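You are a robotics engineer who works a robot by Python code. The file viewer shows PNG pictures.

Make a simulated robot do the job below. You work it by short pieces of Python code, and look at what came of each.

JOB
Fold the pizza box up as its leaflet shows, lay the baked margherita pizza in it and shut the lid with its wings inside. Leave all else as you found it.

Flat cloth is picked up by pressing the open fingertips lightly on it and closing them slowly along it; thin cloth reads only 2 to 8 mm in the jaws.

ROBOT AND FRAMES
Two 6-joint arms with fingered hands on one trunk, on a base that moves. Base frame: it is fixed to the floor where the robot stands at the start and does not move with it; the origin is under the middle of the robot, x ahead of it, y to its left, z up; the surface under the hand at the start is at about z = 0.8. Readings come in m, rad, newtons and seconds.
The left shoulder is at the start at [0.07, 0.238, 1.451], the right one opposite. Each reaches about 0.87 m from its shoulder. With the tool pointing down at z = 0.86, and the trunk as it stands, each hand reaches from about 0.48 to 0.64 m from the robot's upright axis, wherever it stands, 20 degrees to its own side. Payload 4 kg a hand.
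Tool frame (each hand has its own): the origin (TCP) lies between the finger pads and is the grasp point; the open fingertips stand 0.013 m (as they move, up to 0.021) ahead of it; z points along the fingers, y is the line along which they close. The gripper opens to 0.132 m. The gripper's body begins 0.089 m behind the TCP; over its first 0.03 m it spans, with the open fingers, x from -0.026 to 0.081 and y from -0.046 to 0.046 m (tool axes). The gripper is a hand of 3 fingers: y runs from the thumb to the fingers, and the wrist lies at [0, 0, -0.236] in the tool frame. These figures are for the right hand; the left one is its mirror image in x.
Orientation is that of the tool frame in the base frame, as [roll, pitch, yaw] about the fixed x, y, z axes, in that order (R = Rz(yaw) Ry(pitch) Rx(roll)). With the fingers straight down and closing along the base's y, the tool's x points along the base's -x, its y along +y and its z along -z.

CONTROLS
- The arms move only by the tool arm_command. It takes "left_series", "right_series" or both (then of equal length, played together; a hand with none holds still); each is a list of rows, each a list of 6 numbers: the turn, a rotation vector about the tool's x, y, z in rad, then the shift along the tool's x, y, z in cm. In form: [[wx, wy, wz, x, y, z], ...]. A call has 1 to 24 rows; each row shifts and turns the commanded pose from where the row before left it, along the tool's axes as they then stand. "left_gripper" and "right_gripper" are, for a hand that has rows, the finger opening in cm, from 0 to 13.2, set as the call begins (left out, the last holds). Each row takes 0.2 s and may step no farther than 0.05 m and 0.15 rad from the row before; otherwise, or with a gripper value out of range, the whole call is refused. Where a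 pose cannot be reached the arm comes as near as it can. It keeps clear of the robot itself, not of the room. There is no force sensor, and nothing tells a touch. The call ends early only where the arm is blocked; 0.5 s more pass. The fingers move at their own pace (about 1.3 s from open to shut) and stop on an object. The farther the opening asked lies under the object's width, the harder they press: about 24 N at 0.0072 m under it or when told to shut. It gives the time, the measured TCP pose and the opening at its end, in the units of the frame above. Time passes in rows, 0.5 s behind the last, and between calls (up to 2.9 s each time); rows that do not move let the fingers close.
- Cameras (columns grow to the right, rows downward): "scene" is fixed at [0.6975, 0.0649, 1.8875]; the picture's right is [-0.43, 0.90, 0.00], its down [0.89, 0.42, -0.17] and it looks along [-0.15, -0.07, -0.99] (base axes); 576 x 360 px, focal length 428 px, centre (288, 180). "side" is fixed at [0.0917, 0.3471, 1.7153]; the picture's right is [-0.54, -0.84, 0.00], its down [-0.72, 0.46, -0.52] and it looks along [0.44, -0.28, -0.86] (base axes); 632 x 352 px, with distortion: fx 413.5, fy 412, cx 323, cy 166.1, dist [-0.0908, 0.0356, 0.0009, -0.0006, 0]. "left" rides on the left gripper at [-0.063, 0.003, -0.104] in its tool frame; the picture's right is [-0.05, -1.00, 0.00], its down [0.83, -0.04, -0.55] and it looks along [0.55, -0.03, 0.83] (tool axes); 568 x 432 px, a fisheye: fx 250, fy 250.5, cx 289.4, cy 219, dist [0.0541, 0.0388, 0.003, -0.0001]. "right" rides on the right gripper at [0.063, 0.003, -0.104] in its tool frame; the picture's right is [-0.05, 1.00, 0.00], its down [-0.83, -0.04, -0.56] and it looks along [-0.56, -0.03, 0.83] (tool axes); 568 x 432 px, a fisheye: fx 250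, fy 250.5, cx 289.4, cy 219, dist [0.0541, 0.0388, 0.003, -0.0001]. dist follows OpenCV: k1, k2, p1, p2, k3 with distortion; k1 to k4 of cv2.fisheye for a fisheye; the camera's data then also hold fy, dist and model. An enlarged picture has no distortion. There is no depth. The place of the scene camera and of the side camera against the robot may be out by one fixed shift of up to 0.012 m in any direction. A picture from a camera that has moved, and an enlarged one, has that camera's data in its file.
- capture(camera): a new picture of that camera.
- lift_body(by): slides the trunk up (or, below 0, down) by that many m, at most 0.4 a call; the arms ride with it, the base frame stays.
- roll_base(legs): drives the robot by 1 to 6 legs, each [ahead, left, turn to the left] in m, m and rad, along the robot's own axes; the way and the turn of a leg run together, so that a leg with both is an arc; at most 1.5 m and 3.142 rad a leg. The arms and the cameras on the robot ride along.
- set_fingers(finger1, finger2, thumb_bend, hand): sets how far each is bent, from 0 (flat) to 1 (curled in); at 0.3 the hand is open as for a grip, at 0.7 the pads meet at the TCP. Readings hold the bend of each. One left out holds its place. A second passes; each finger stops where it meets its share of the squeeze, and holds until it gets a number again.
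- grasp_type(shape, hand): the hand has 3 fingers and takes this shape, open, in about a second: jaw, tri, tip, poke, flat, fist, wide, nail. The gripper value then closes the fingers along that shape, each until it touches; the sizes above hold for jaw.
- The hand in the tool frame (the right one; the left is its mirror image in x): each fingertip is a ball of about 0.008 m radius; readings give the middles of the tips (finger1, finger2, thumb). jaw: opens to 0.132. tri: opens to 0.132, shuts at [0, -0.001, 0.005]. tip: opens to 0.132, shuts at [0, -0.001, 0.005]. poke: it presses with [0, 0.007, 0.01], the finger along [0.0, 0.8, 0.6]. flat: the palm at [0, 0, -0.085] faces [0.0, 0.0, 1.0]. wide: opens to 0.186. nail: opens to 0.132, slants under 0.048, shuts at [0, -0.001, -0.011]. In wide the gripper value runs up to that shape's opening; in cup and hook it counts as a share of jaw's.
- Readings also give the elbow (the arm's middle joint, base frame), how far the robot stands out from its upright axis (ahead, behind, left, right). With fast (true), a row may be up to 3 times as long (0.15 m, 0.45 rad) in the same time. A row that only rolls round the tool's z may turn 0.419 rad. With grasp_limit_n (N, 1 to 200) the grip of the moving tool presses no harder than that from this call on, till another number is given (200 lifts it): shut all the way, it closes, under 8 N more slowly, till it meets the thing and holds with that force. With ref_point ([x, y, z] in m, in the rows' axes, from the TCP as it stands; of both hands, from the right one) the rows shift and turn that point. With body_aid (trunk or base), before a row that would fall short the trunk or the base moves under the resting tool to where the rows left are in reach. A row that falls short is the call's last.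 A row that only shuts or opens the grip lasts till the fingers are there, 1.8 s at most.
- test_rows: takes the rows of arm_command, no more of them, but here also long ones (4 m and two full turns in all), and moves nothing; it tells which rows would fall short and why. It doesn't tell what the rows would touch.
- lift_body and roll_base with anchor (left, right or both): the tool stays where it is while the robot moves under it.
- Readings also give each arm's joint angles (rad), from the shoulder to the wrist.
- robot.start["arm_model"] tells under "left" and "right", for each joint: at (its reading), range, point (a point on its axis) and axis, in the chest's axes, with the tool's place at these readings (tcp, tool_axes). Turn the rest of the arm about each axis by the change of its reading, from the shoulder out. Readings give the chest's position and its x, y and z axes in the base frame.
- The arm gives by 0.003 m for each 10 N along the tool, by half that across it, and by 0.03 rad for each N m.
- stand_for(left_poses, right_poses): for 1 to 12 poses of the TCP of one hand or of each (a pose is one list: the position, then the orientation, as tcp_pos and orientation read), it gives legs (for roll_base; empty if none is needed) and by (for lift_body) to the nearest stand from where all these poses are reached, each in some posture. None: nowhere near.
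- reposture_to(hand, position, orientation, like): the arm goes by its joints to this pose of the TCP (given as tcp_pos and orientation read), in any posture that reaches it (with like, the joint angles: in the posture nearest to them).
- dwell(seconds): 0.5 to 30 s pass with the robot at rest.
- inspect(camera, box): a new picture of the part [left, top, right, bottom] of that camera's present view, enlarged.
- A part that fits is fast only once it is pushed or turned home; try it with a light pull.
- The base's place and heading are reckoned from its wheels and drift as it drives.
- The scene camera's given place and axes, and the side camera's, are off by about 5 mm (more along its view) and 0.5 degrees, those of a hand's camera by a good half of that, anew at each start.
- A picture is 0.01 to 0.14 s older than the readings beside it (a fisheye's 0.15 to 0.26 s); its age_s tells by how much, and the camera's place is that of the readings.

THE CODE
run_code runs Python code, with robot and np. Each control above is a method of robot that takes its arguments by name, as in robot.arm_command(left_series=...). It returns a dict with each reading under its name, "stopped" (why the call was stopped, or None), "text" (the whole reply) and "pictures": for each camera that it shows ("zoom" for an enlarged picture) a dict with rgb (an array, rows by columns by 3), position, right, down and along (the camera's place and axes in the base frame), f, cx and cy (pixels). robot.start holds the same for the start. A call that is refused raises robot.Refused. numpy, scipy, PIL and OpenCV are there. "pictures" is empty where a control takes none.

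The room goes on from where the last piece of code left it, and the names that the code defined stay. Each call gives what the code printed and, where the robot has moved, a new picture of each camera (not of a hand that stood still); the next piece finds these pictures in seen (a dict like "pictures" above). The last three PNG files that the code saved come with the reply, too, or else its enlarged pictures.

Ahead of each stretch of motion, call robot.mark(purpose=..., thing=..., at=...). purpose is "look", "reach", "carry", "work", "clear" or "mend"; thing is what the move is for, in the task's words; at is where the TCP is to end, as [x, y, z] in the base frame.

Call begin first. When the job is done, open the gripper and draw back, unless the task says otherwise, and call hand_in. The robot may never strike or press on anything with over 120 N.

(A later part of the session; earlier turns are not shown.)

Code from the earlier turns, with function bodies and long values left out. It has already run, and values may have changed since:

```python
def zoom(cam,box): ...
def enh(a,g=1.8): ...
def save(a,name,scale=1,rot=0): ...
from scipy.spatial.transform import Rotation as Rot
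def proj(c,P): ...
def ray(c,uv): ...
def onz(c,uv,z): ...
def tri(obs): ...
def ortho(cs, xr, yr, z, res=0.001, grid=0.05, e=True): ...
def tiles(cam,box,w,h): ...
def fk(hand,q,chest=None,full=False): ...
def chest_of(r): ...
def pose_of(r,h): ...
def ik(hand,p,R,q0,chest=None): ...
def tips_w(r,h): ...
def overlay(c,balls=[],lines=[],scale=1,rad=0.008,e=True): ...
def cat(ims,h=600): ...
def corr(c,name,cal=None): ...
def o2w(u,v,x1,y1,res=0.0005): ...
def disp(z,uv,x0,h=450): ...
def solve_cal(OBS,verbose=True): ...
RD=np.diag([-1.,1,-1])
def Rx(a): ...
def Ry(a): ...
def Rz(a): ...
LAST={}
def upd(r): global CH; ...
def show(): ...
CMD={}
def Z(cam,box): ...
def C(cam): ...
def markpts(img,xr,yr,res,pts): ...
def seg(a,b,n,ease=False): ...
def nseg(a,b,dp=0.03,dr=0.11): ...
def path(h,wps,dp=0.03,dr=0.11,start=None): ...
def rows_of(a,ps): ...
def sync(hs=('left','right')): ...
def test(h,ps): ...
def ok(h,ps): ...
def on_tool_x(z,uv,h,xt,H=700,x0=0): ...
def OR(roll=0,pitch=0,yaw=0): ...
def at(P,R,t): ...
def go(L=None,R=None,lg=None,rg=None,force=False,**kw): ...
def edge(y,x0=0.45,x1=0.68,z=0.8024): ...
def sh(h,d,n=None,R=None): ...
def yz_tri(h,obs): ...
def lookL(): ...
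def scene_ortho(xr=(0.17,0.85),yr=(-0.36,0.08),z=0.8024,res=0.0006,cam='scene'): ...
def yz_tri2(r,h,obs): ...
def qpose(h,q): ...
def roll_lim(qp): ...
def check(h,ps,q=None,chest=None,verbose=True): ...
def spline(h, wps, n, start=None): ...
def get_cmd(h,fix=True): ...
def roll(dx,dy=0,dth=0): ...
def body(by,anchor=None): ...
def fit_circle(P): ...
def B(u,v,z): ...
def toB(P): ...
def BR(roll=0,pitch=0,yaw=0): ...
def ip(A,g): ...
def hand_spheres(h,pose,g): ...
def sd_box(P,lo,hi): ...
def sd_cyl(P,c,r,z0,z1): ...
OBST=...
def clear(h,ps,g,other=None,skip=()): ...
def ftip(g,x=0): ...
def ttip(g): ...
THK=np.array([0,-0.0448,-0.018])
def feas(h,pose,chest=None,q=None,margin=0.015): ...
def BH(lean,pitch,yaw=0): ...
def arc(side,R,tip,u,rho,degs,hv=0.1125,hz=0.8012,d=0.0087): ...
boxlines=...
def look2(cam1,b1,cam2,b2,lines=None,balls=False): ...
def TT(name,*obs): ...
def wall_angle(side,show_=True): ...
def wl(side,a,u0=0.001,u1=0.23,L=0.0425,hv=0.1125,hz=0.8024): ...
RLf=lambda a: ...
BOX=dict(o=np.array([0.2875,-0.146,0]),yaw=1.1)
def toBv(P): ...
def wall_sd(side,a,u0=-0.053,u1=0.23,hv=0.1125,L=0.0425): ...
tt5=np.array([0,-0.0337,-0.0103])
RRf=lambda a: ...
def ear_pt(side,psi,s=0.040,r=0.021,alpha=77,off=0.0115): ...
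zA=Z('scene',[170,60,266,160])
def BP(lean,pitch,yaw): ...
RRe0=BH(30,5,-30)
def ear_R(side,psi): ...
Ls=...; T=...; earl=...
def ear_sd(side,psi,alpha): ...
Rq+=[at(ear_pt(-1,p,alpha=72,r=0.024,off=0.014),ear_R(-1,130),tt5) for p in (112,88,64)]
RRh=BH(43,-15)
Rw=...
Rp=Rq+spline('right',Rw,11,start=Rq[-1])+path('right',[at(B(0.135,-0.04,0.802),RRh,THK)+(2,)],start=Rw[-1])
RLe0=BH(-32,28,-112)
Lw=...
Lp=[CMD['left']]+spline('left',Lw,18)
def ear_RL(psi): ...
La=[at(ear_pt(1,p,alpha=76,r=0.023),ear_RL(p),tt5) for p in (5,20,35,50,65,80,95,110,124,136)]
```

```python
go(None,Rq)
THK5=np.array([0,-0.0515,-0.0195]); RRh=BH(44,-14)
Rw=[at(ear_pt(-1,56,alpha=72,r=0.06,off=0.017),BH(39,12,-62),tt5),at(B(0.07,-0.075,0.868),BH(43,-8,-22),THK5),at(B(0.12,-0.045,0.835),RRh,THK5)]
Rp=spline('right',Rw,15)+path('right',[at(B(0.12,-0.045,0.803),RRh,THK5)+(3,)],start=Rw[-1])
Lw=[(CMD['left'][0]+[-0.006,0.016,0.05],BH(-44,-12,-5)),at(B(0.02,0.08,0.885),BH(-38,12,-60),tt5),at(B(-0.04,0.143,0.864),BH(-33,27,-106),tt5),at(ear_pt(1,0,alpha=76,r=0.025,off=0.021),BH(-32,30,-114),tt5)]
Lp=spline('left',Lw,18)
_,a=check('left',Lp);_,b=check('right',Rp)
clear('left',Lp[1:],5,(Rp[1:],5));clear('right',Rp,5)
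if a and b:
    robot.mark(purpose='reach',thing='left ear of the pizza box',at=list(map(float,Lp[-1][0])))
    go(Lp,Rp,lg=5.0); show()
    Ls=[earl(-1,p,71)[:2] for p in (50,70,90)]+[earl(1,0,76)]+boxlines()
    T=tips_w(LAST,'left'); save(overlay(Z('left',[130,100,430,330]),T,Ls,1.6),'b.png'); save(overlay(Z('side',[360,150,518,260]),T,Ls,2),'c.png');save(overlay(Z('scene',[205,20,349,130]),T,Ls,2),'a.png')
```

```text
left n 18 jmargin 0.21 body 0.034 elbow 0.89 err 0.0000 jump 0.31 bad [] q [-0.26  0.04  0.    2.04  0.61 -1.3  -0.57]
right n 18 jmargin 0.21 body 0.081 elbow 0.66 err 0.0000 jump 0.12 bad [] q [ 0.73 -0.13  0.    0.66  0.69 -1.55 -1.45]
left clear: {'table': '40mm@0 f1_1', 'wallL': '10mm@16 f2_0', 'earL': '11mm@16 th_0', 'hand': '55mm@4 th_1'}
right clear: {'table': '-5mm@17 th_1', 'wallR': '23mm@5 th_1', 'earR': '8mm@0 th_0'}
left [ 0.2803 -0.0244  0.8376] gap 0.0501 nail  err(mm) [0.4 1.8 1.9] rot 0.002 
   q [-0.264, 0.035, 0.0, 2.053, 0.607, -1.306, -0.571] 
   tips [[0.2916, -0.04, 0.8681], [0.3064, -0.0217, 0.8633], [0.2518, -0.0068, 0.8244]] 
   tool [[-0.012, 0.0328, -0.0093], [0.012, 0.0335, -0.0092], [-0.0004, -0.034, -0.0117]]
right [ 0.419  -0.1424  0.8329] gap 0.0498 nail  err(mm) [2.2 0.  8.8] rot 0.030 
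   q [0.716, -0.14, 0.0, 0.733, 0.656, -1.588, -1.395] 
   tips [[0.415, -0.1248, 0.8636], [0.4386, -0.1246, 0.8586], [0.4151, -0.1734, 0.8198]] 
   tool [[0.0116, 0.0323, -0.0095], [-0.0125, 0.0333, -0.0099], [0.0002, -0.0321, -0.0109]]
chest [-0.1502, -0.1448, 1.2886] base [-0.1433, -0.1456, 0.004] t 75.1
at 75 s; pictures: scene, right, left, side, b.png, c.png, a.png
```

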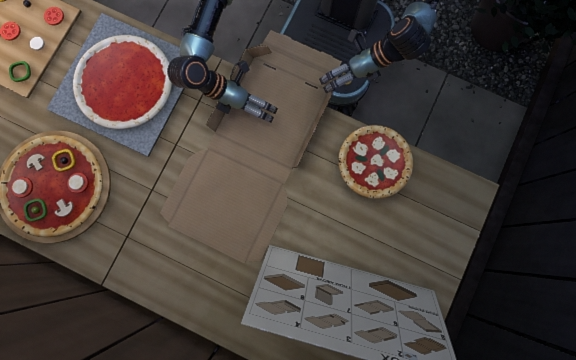

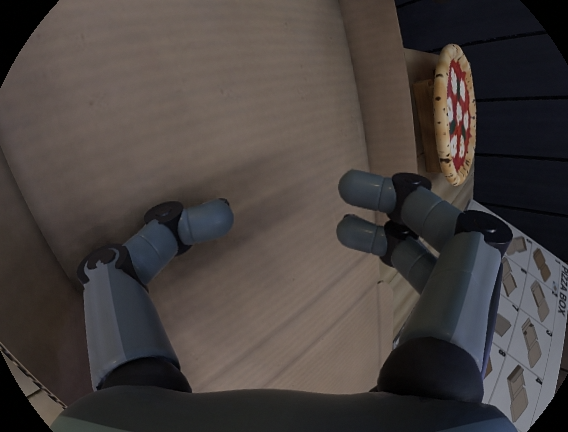

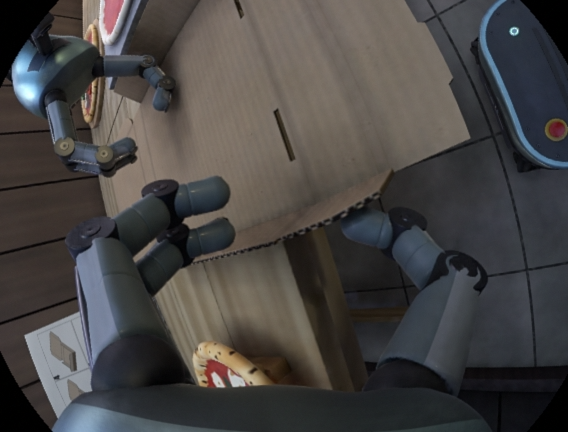

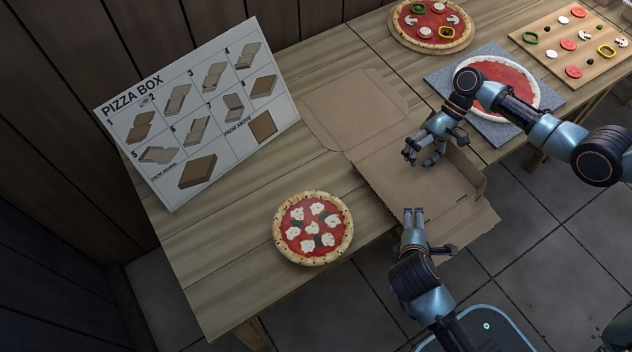

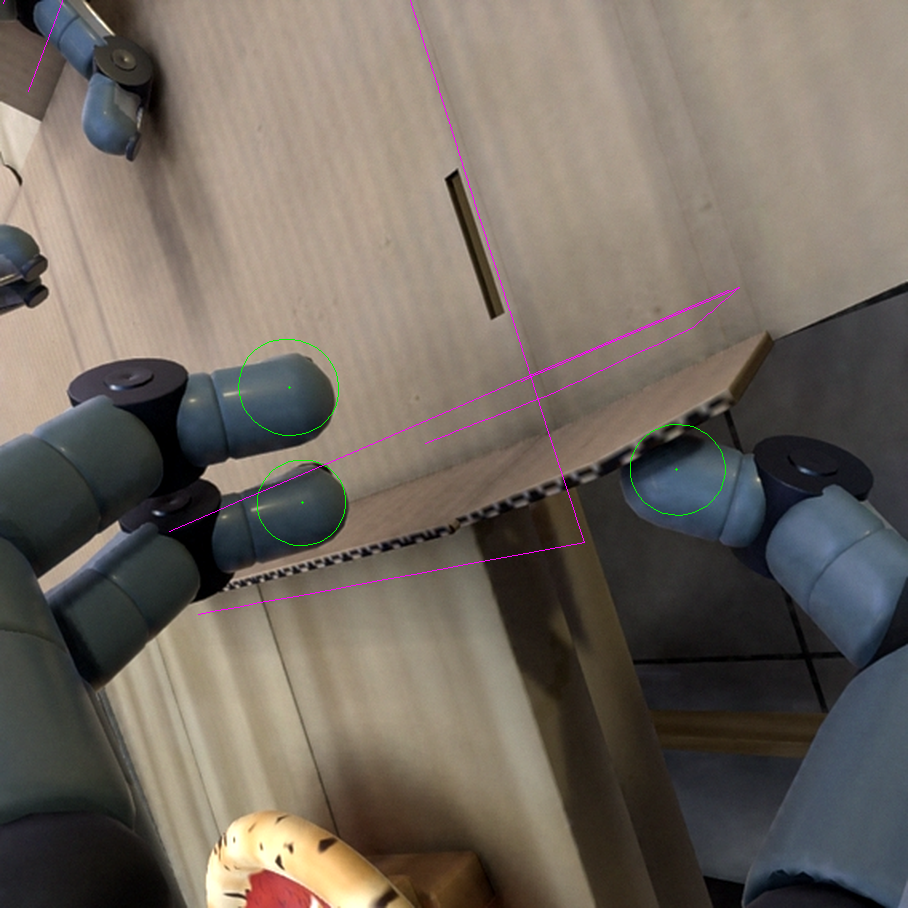

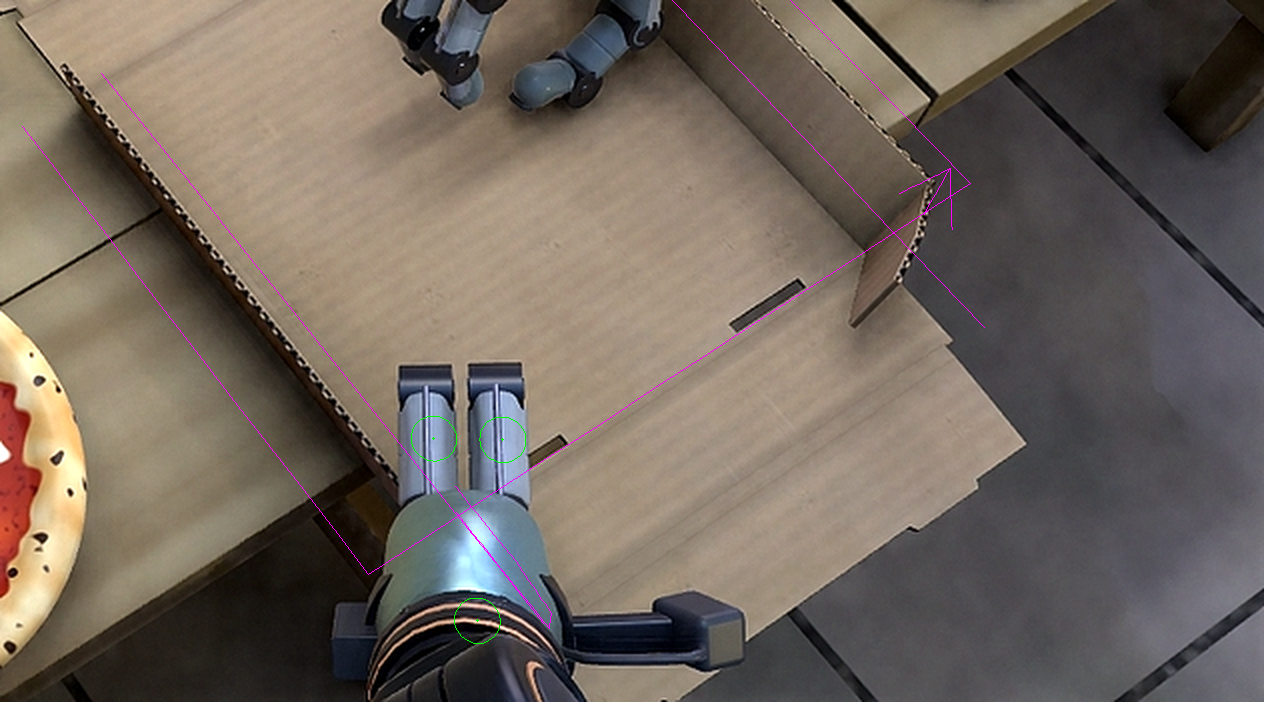

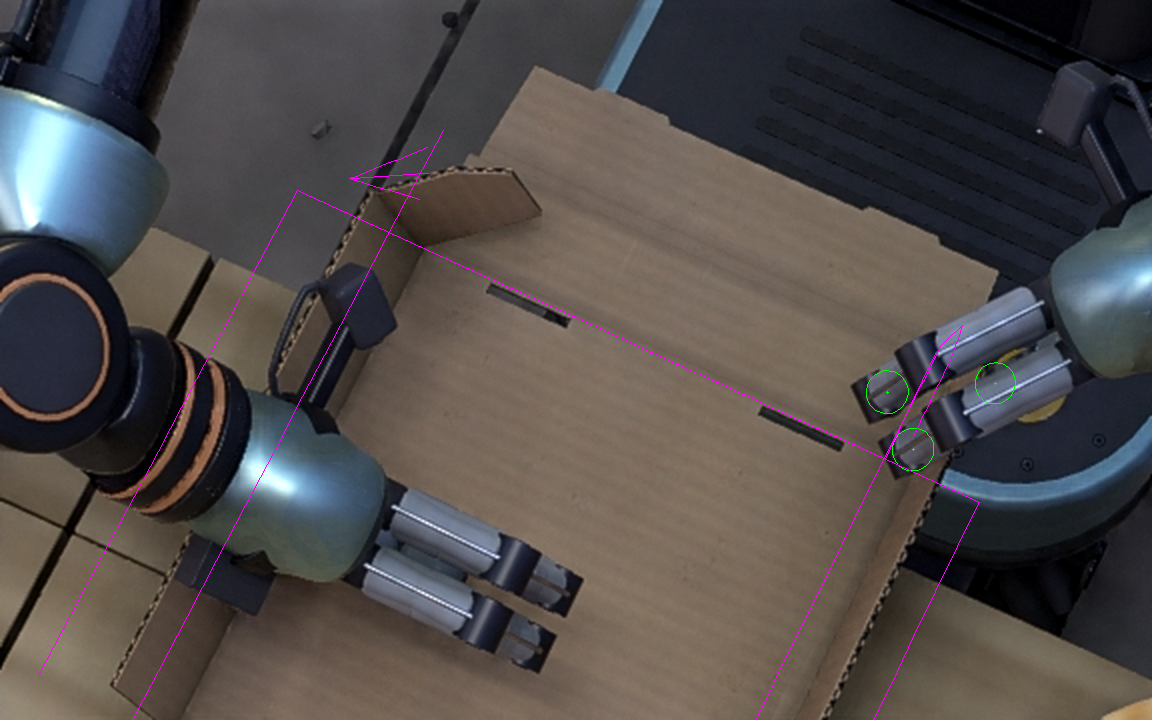

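```python
zs=Z('scene',[205,20,349,130]); zl=Z('left',[130,100,430,330]); zd_=Z('side',[360,150,518,260])
sR=onz(zs,np.array((528,305))/2,0.8024); sL=onz(zs,np.array((801,428))/2,0.8024)
print(sR,sL,onz(zl,np.array((475,245))/1.6,0.8024),onz(zd_,np.array((767,306))/2,0.8024))
def setbox(sL,sR,off=(0,0,0)):
    d=sL-sR; BOX['yaw']=np.degrees(np.arctan2(-d[0],d[1])); m=(sL+sR)/2+np.array(off); m[2]=0
    BOX['o']=m-Rz(BOX['yaw'])@np.array([0.0063,0,0]); print(BOX)
setbox(sL,sR,(-0.001,0.0005,0))
print([toB(t) for t in tips_w(LAST,'left')])
OBST['earL']=ear_sd(1,3,76); OBST['earR']=ear_sd(-1,60,71)
La=[at(ear_pt(1,p,alpha=76,r=0.022),ear_RL(p),tt5) for p in (10,25,40,55,70,85,100,113,126,138)]
_,a=check('left',La); clear('left',La,5,([CMD['right']],5),skip=('earL',))
if a:
    robot.mark(purpose='work',thing='left ear of the pizza box',at=list(map(float,La[-1][0])))
    go(La); show()
    Ls=[earl(1,p,76)[:2] for p in (110,130,150)]+boxlines()
    T=tips_w(LAST,'left'); save(overlay(Z('left',[130,100,430,330]),T,Ls,1.6),'b.png');save(overlay(Z('scene',[275,55,371,125]),T,Ls,2),'a.png')
```

```text
[ 0.2949 -0.1951  0.8024] [ 0.2942 -0.0716  0.8024] [ 0.2954 -0.0708  0.8024] [ 0.2946 -0.1948  0.8024]
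{'o': array([ 0.2873, -0.1329,  0.    ]), 'yaw': np.float64(0.32768642806754866)}
[array([0.0049, 0.0928, 0.8681]), array([0.0198, 0.111 , 0.8633]), array([-0.0347,  0.1262,  0.8244])]
left n 10 jmargin 0.35 body 0.106 elbow 1.71 err 0.0000 jump 0.08 bad [] q [ 0.08 -0.01  0.    1.71  0.69 -1.5  -0.27]
left clear: {'table': '29mm@9 th_0', 'wallL': '5mm@9 th_2', 'hand': '51mm@9 f1_1'}
left [ 0.3435 -0.0624  0.84  ] gap 0.05 nail  err(mm) [ 1.2 -1.4  0.7] rot 0.003 
   q [0.068, -0.01, 0.0, 1.726, 0.688, -1.504, -0.265] 
   tips [[0.3659, -0.0706, 0.8672], [0.3758, -0.0527, 0.8546], [0.3103, -0.0499, 0.8342]] 
   tool [[-0.012, 0.0328, -0.0093], [0.012, 0.0335, -0.0092], [-0.0004, -0.034, -0.0117]]
right [ 0.4192 -0.14    0.8337] gap 0.05 nail  err(mm) [2.4 2.4 9.6] rot 0.028 
   q [0.716, -0.141, 0.0, 0.735, 0.656, -1.587, -1.393] 
   tips [[0.4153, -0.1225, 0.8645], [0.4389, -0.1224, 0.8595], [0.415, -0.1724, 0.8196]] 
   tool [[0.0116, 0.0323, -0.0095], [-0.0125, 0.0333, -0.0099], [0.0002, -0.0338, -0.0111]]
chest [-0.1498, -0.1445, 1.2886] base [-0.1433, -0.1456, 0.002] t 78.4
at 78 s; pictures: scene, left, side, b.png, a.png
```

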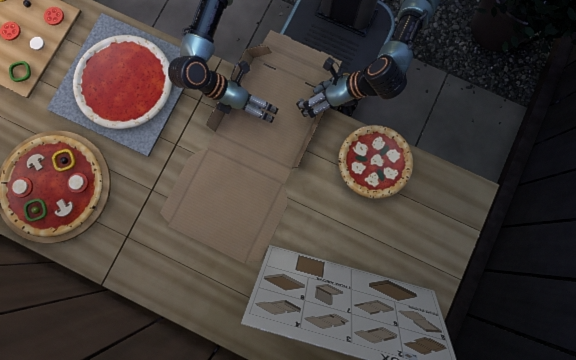

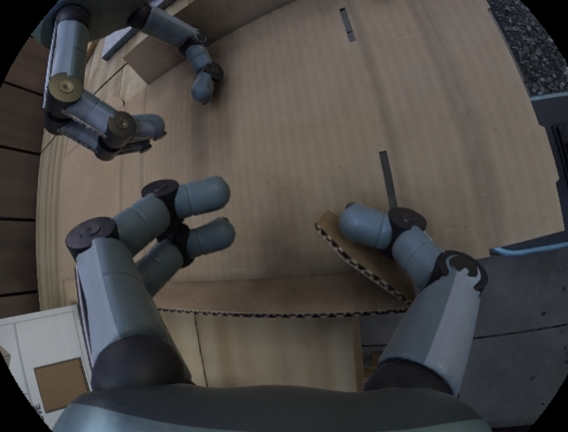

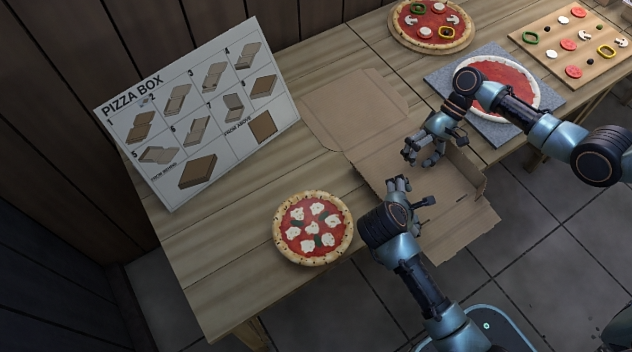

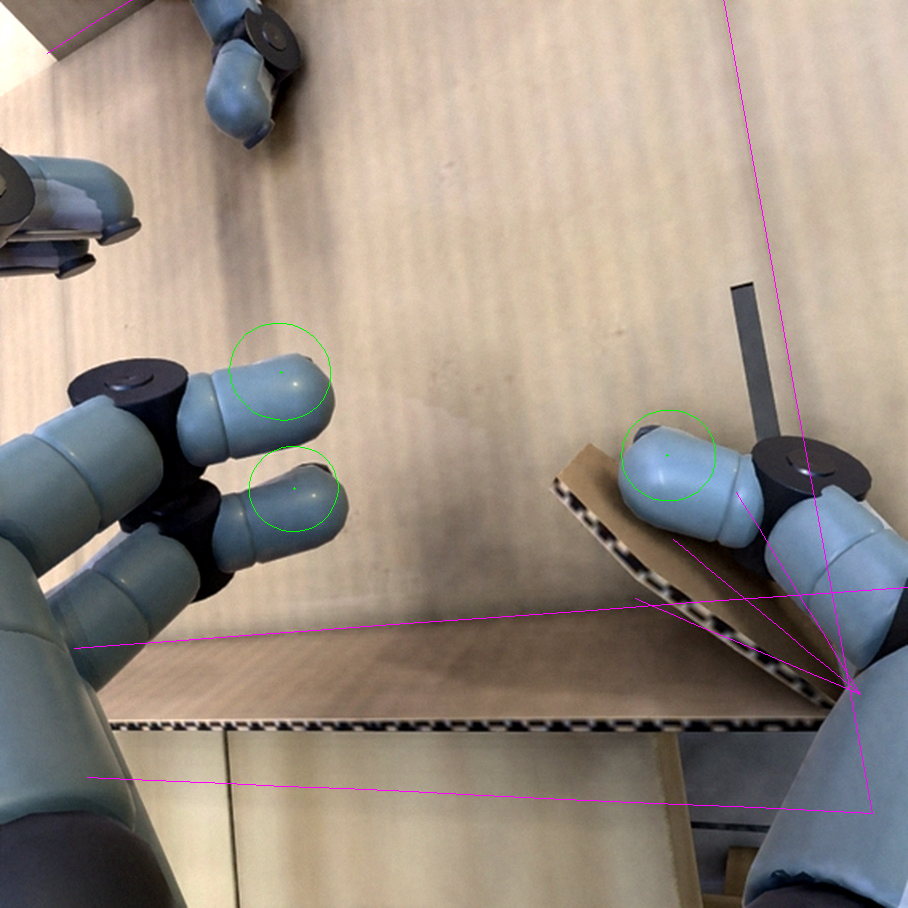

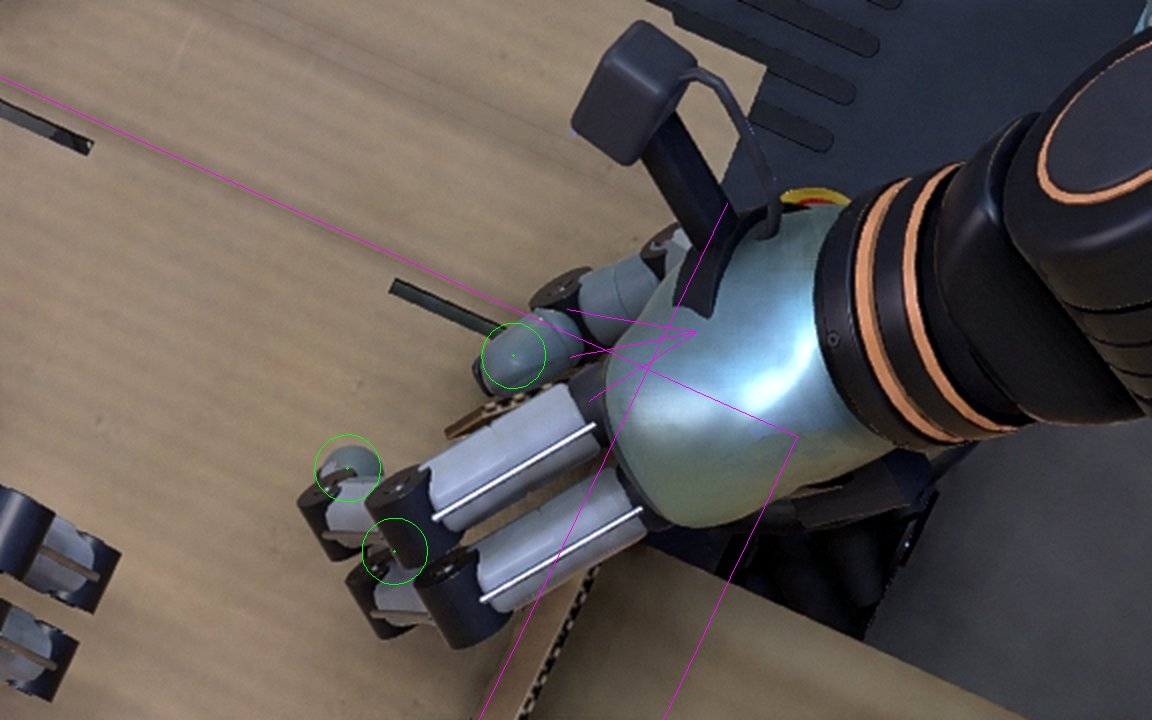

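```python
OBST['earL']=ear_sd(1,68,76)
def flap_pt(th,v=0.07,rho=0.080,off=0.0115):
    t=np.radians(th); return B(-rho*np.cos(t)-off*np.sin(t),v,0.8024+rho*np.sin(t)-off*np.cos(t))
def flap_R(th):
    k=np.clip(th/95,0,1); return BH(-(42-4*k),44-26*k,-102+8*k)
OBST['flap']=lambda P: sd_box(toBv(P),[-0.0945,-0.1145,0.80],[0.5,0.1145,0.8024])
Lq=[at(ear_pt(1,p,alpha=76,r=0.025,off=0.014),ear_RL(138),tt5) for p in (115,92,70)]
Lw=[at(B(-0.06,0.085,0.835),BH(-41,28,-102),tt5),at(B(-0.108,0.073,0.815),BH(-42,41,-102),tt5),at(B(-0.111,0.07,0.7875),flap_R(0),tt5)]
Lp=Lq+spline('left',Lw,6,start=Lq[-1])
_,a=check('left',Lp); clear('left',Lp[3:],5,([CMD['right']],5))
Lf=path('left',[at(flap_pt(-3),flap_R(0),tt5)+(2,)],start=Lp[-1])+[at(flap_pt(t),flap_R(t),tt5) for t in (5,15,27,39,51,63,75,87)]
check('left',Lp+Lf); clear('left',Lf,5,([CMD['right']],5),skip=('flap',))
if a:
    robot.mark(purpose='reach',thing='front wall of the pizza box',at=list(map(float,Lp[-1][0])))
    go(Lp); show()
    def frontlines(z=0.8024): return [[B(u,-0.107,z),B(u,0.107,z)] for u in (0,-0.045,-0.051,-0.0915)]
    T=tips_w(LAST,'left'); save(overlay(Z('left',[130,100,430,330]),T,frontlines(),1.6),'b.png');save(overlay(Z('scene',[225,20,369,130]),T,frontlines(),2),'a.png')
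```

```text
left n 9 jmargin 0.35 body 0.105 elbow 1.78 err 0.0000 jump 0.15 bad [] q [-0.57 -0.05  0.    2.01  0.92 -0.97 -0.91]
left clear: {'table': '60mm@0 f2_0', 'wallL': '35mm@0 f2_0', 'earL': '8mm@2 f2_0', 'flap': '8mm@4 th_0'}
left n 19 jmargin 0.31 body 0.070 elbow 1.78 err 0.0000 jump 0.15 bad [] q [-0.03 -0.08  0.    1.99  0.59 -1.62 -0.08]
left clear: {'wallL': '46mm@1 f2_1', 'earL': '-4mm@1 f2_1'}
left [ 0.2021 -0.075   0.8068] gap 0.0501 nail  err(mm) [ 0.4  0.5 -1.5] rot 0.004 
   q [-0.579, -0.049, 0.0, 2.023, 0.93, -0.967, -0.918] 
   tips [[0.2099, -0.0824, 0.8413], [0.2248, -0.0651, 0.8339], [0.1756, -0.0629, 0.7856]] 
   tool [[-0.012, 0.0328, -0.0093], [0.012, 0.0335, -0.0092], [-0.0002, -0.0344, -0.0106]]
right [ 0.4183 -0.1411  0.8337] gap 0.05 nail  err(mm) [1.5 1.3 9.6] rot 0.027 
   q [0.716, -0.14, 0.0, 0.731, 0.658, -1.587, -1.398] 
   tips [[0.4142, -0.1236, 0.8645], [0.4379, -0.1234, 0.8595], [0.415, -0.1728, 0.8199]] 
   tool [[0.0116, 0.0323, -0.0095], [-0.0125, 0.0333, -0.0099], [-0.0005, -0.033, -0.011]]
chest [-0.1503, -0.1447, 1.2886] base [-0.1433, -0.1456, 0.002] t 80.6
at 81 s; pictures: scene, left, side, b.png, a.png
```

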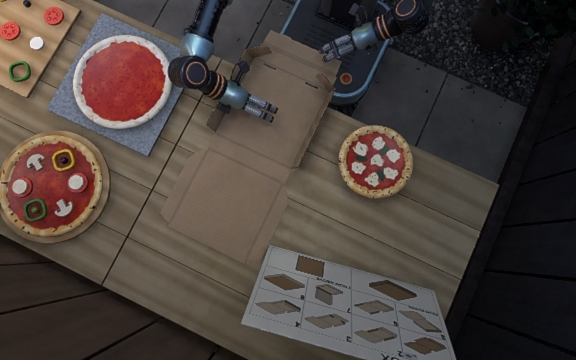

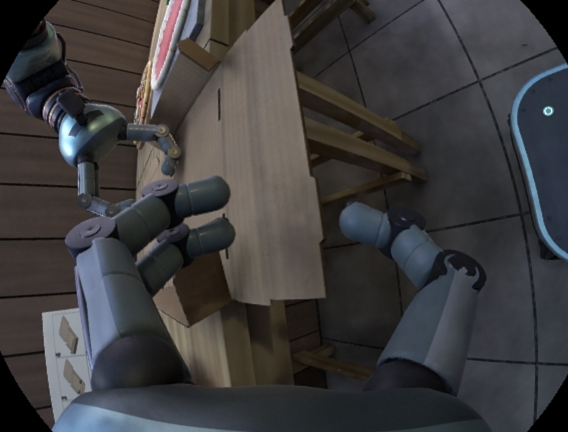

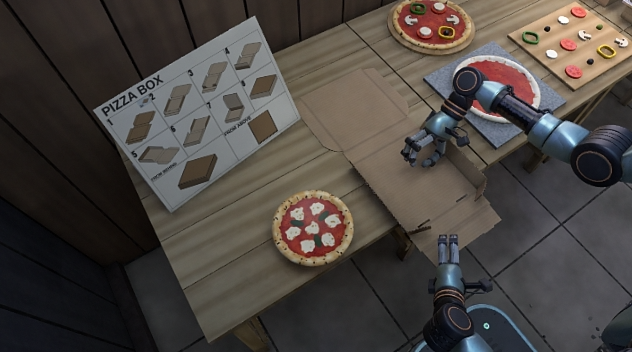

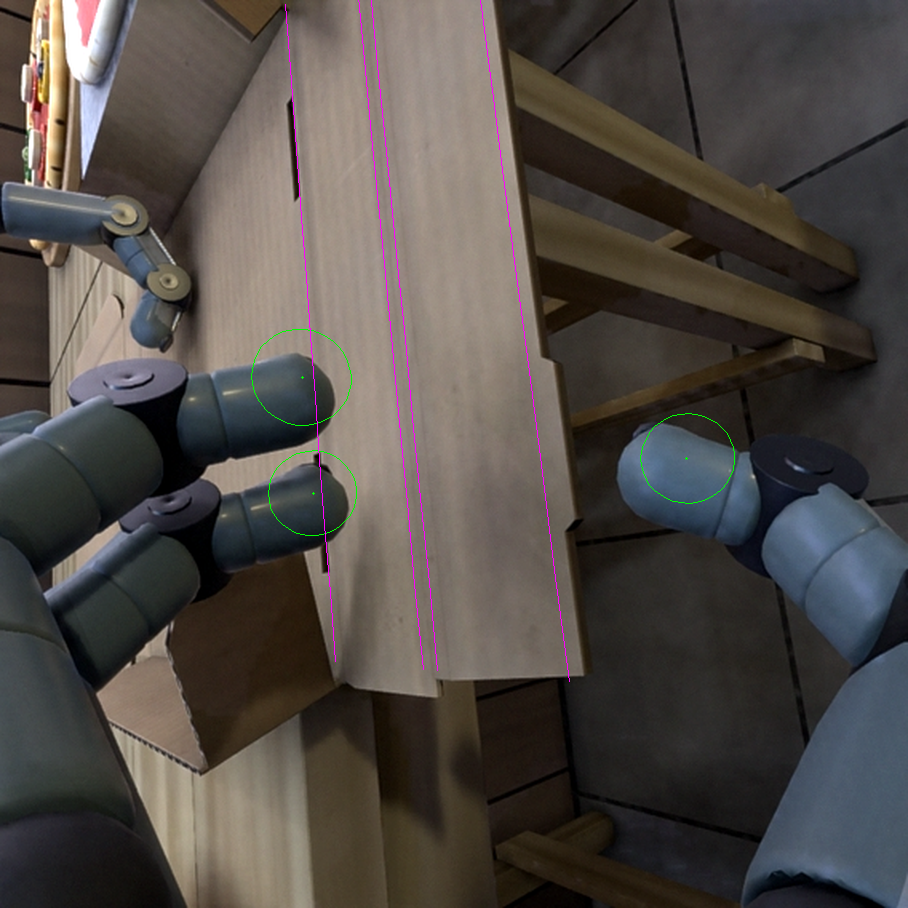

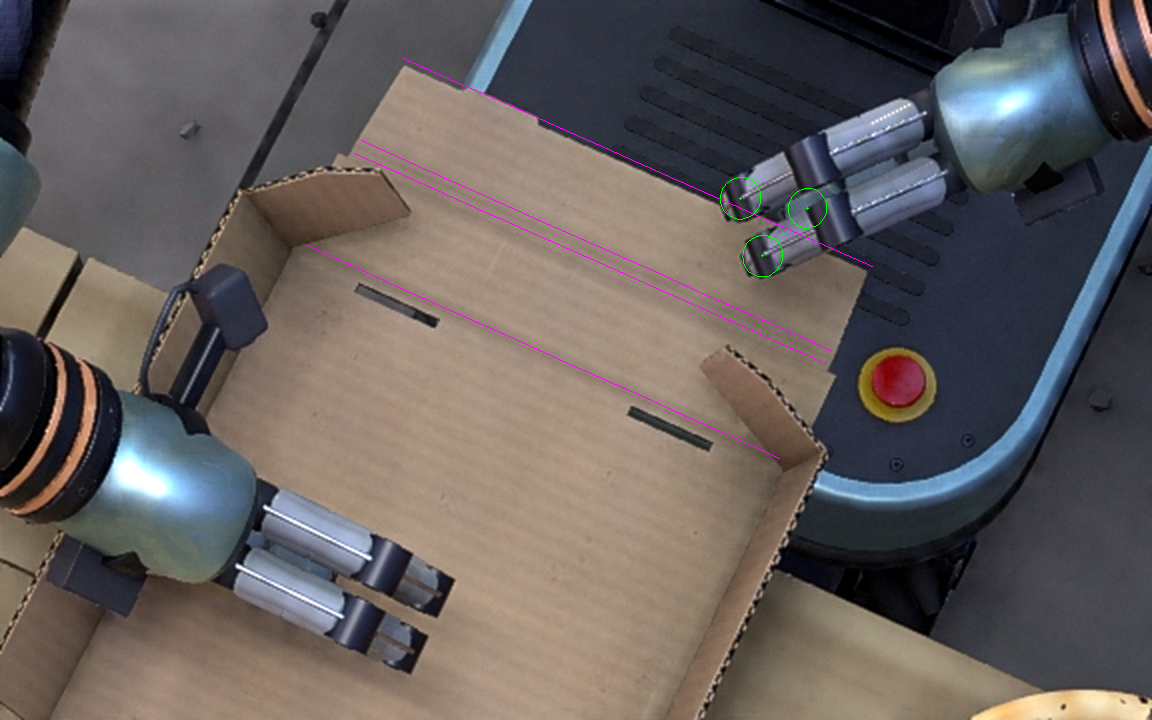

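```python
Lf=path('left',[at(flap_pt(-3.5,rho=0.083),flap_R(0),tt5)+(2,)])+[at(flap_pt(t,rho=0.081),flap_R(t),tt5) for t in (5,15,27,39,51,63)]
check('left',Lf)
robot.mark(purpose='work',thing='front wall of the pizza box',at=list(map(float,at(flap_pt(90),flap_R(90),tt5)[0])))
go(Lf,sh('right',[0,0,-0.002],2)); show()
def flapl(th,beta=0):
    t=np.radians(th); P=np.array([0,0.8024]); out=[]; pts=[P]
    for L,a in ((0.045,th),(0.006,th+beta/2),(0.0405,th+beta)):
        P=P+L*np.array([-np.cos(np.radians(a)),np.sin(np.radians(a))]); pts.append(P)
    return [[B(p[0],-0.107,p[1]),B(p[0],0.107,p[1])] for p in pts[1:]]+[[B(p[0],s*0.11,p[1]) for p in pts] for s in (1,-1)]
Ls=flapl(63)
T=tips_w(LAST,'left'); save(overlay(Z('left',[130,20,430,330]),T,Ls,1.6),'b.png');save(overlay(Z('scene',[225,20,369,130]),T,Ls,2),'a.png');save(overlay(Z('side',[380,150,538,260]),T,Ls,2),'c.png')
```

```text
left n 8 jmargin 0.31 body 0.070 elbow 1.96 err 0.0000 jump 0.13 bad [] q [-0.21 -0.09  0.    2.1   0.62 -1.49 -0.24]
left [ 0.2716 -0.0724  0.8803] gap 0.0507 nail  err(mm) [-0.7  0.1  0.8] rot 0.002 
   q [-0.216, -0.086, 0.0, 2.114, 0.621, -1.489, -0.237] 
   tips [[0.2918, -0.0786, 0.9097], [0.3016, -0.0602, 0.8977], [0.2385, -0.0624, 0.8699]] 
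   tool [[-0.012, 0.0328, -0.0093], [0.012, 0.0335, -0.0092], [0.0003, -0.0345, -0.0108]]
right [ 0.4198 -0.1408  0.8328] gap 0.05 nail  err(mm) [ 3.   1.6 10.7] rot 0.037 
   q [0.721, -0.141, 0.0, 0.724, 0.651, -1.583, -1.393] 
   tips [[0.4159, -0.123, 0.8634], [0.4395, -0.123, 0.8584], [0.4161, -0.1712, 0.8208]] 
   tool [[0.0116, 0.0323, -0.0095], [-0.0125, 0.0333, -0.0099], [0.0001, -0.031, -0.0111]]
chest [-0.1507, -0.1453, 1.2886] base [-0.1433, -0.1456, 0.002] t 82.6
at 83 s; pictures: scene, left, side, b.png, a.png, c.png
```

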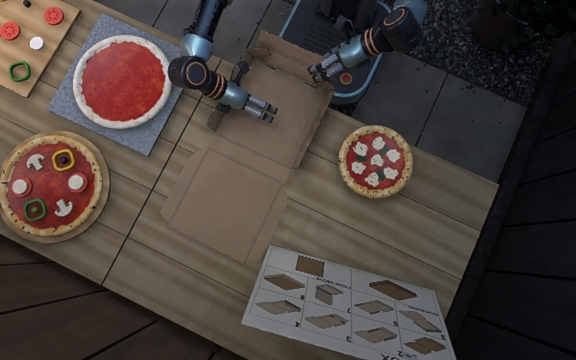

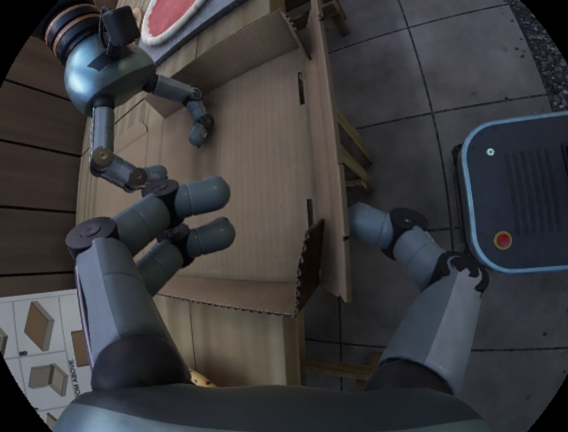

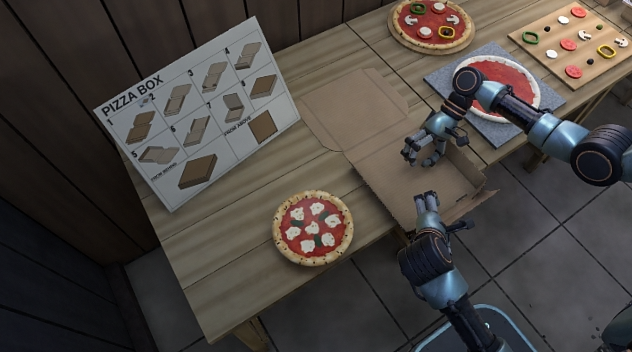

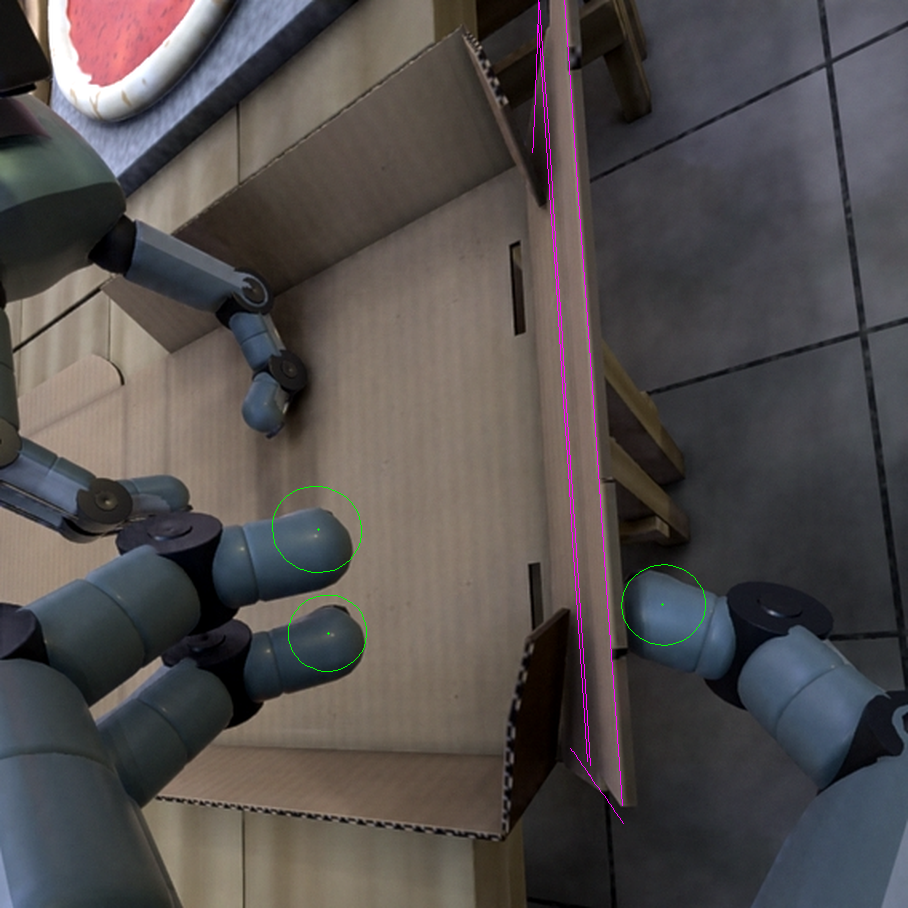

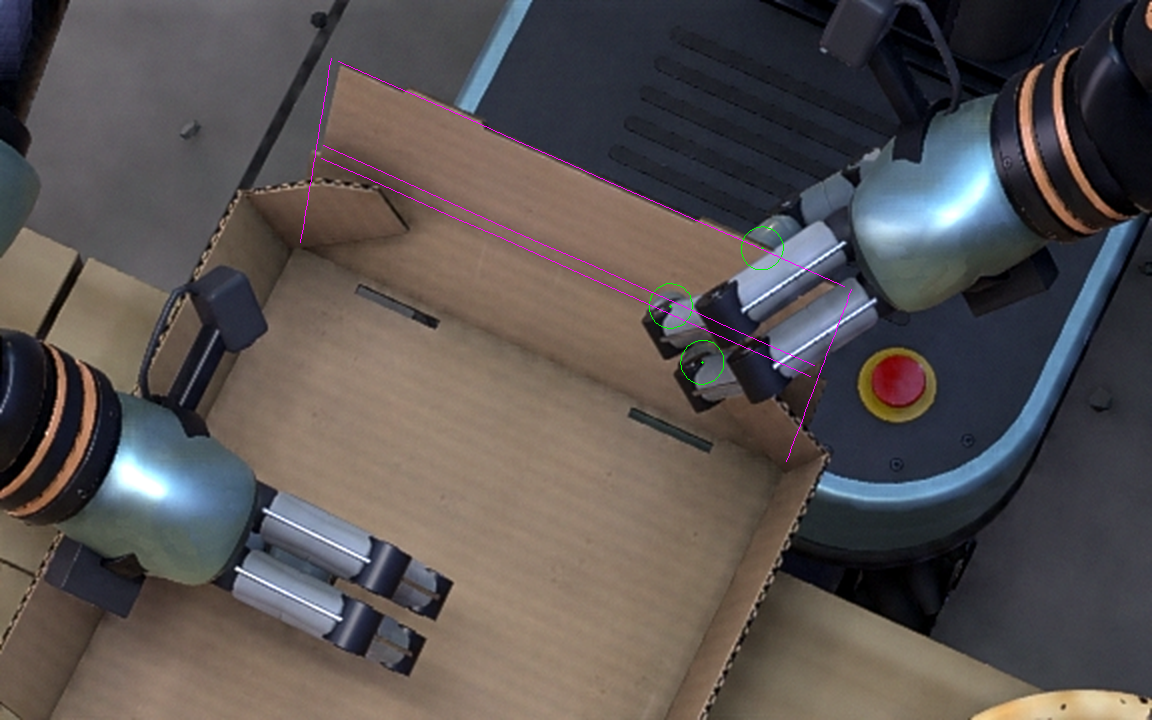

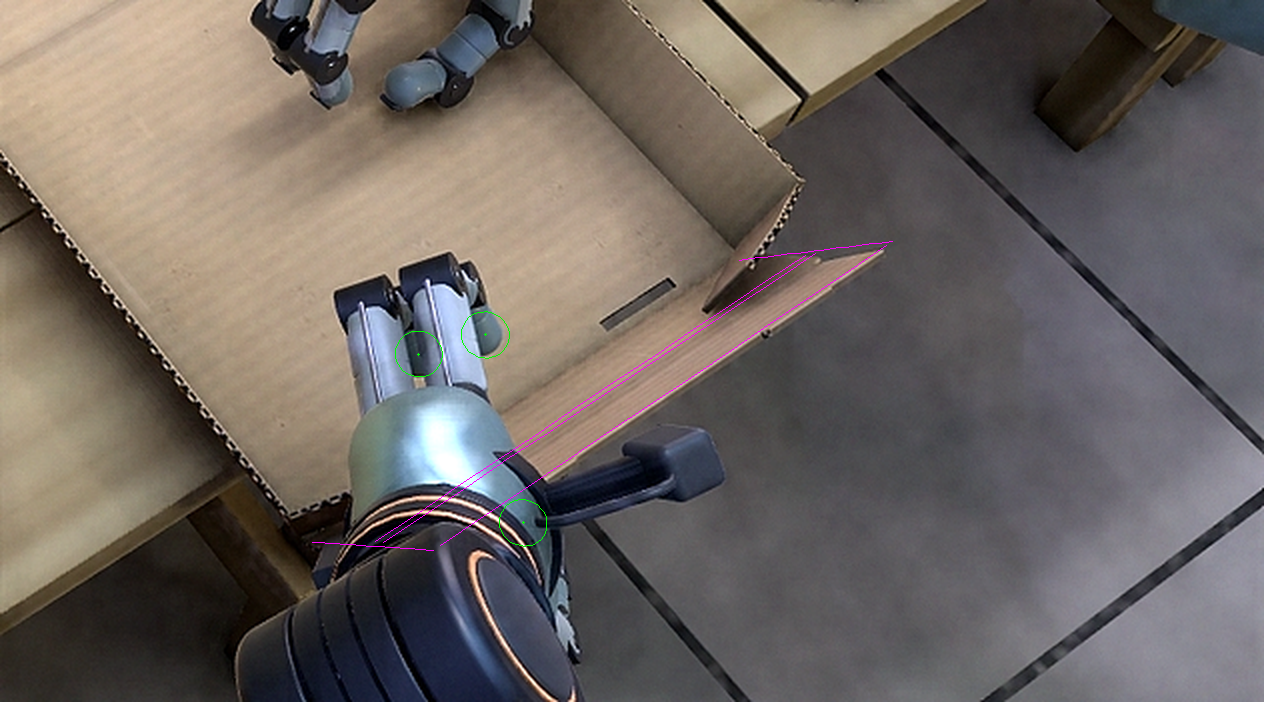

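```python
def dirv(a): a=np.radians(a); return np.array([-np.cos(a),np.sin(a)])
def nrm(a): a=np.radians(a); return np.array([-np.sin(a),-np.cos(a)])
def chain_pt(th,beta,v=0.07,rho=0.030,off=0.0115):
    P=0.045*dirv(th)+0.006*dirv(th+beta/2)+rho*dirv(th+beta)+off*nrm(th+beta)
    return B(P[0],v,0.8024+P[1])
Lf=[at(chain_pt(t,b),flap_R(t),tt5) for t,b in ((72,5),(82,8),(90,12),(92,25),(92,38))]
check('left',Lf); clear('left',Lf,5,([CMD['right']],5),skip=('flap',))
go(Lf); show()
def look_front(th,be):
    Ls=flapl(th,be); T=tips_w(LAST,'left')
    global zl,zs,zd_
    zl=Z('left',[200,20,470,330]);zs=Z('scene',[225,20,369,130]);zd_=Z('side',[380,150,538,260])
    save(overlay(zl,[],Ls,1.6),'b.png');save(overlay(zs,[],Ls,2),'a.png');save(overlay(zd_,[],Ls,2),'c.png')
look_front(92,38)
```

```text
left n 5 jmargin 0.32 body 0.073 elbow 1.87 err 0.0000 jump 0.09 bad [] q [ 0.08 -0.07  0.    1.87  0.6  -1.63 -0.05]
left clear: {'wallL': '51mm@4 th_1', 'earL': '18mm@0 th_0'}
left [ 0.333  -0.0706  0.8883] gap 0.0504 nail  err(mm) [-2.   0.3  0.3] rot 0.005 
   q [0.068, -0.073, 0.0, 1.895, 0.593, -1.641, -0.049] 
   tips [[0.358, -0.0761, 0.9138], [0.365, -0.0573, 0.9005], [0.2978, -0.0618, 0.8836]] 
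   tool [[-0.012, 0.0328, -0.0093], [0.012, 0.0335, -0.0092], [0.0003, -0.035, -0.0108]]
right [ 0.42   -0.1403  0.8331] gap 0.0499 nail  err(mm) [ 3.2  2.1 11. ] rot 0.032 
   q [0.723, -0.141, 0.0, 0.721, 0.653, -1.581, -1.395] 
   tips [[0.416, -0.1227, 0.8638], [0.4396, -0.1226, 0.8589], [0.4157, -0.1726, 0.8193]] 
   tool [[0.0116, 0.0323, -0.0095], [-0.0125, 0.0333, -0.0099], [0.0003, -0.0336, -0.0111]]
chest [-0.15, -0.1459, 1.2874] base [-0.1433, -0.1456, 0.002] t 84.1
at 84 s; pictures: scene, left, side, b.png, a.png, c.png
```

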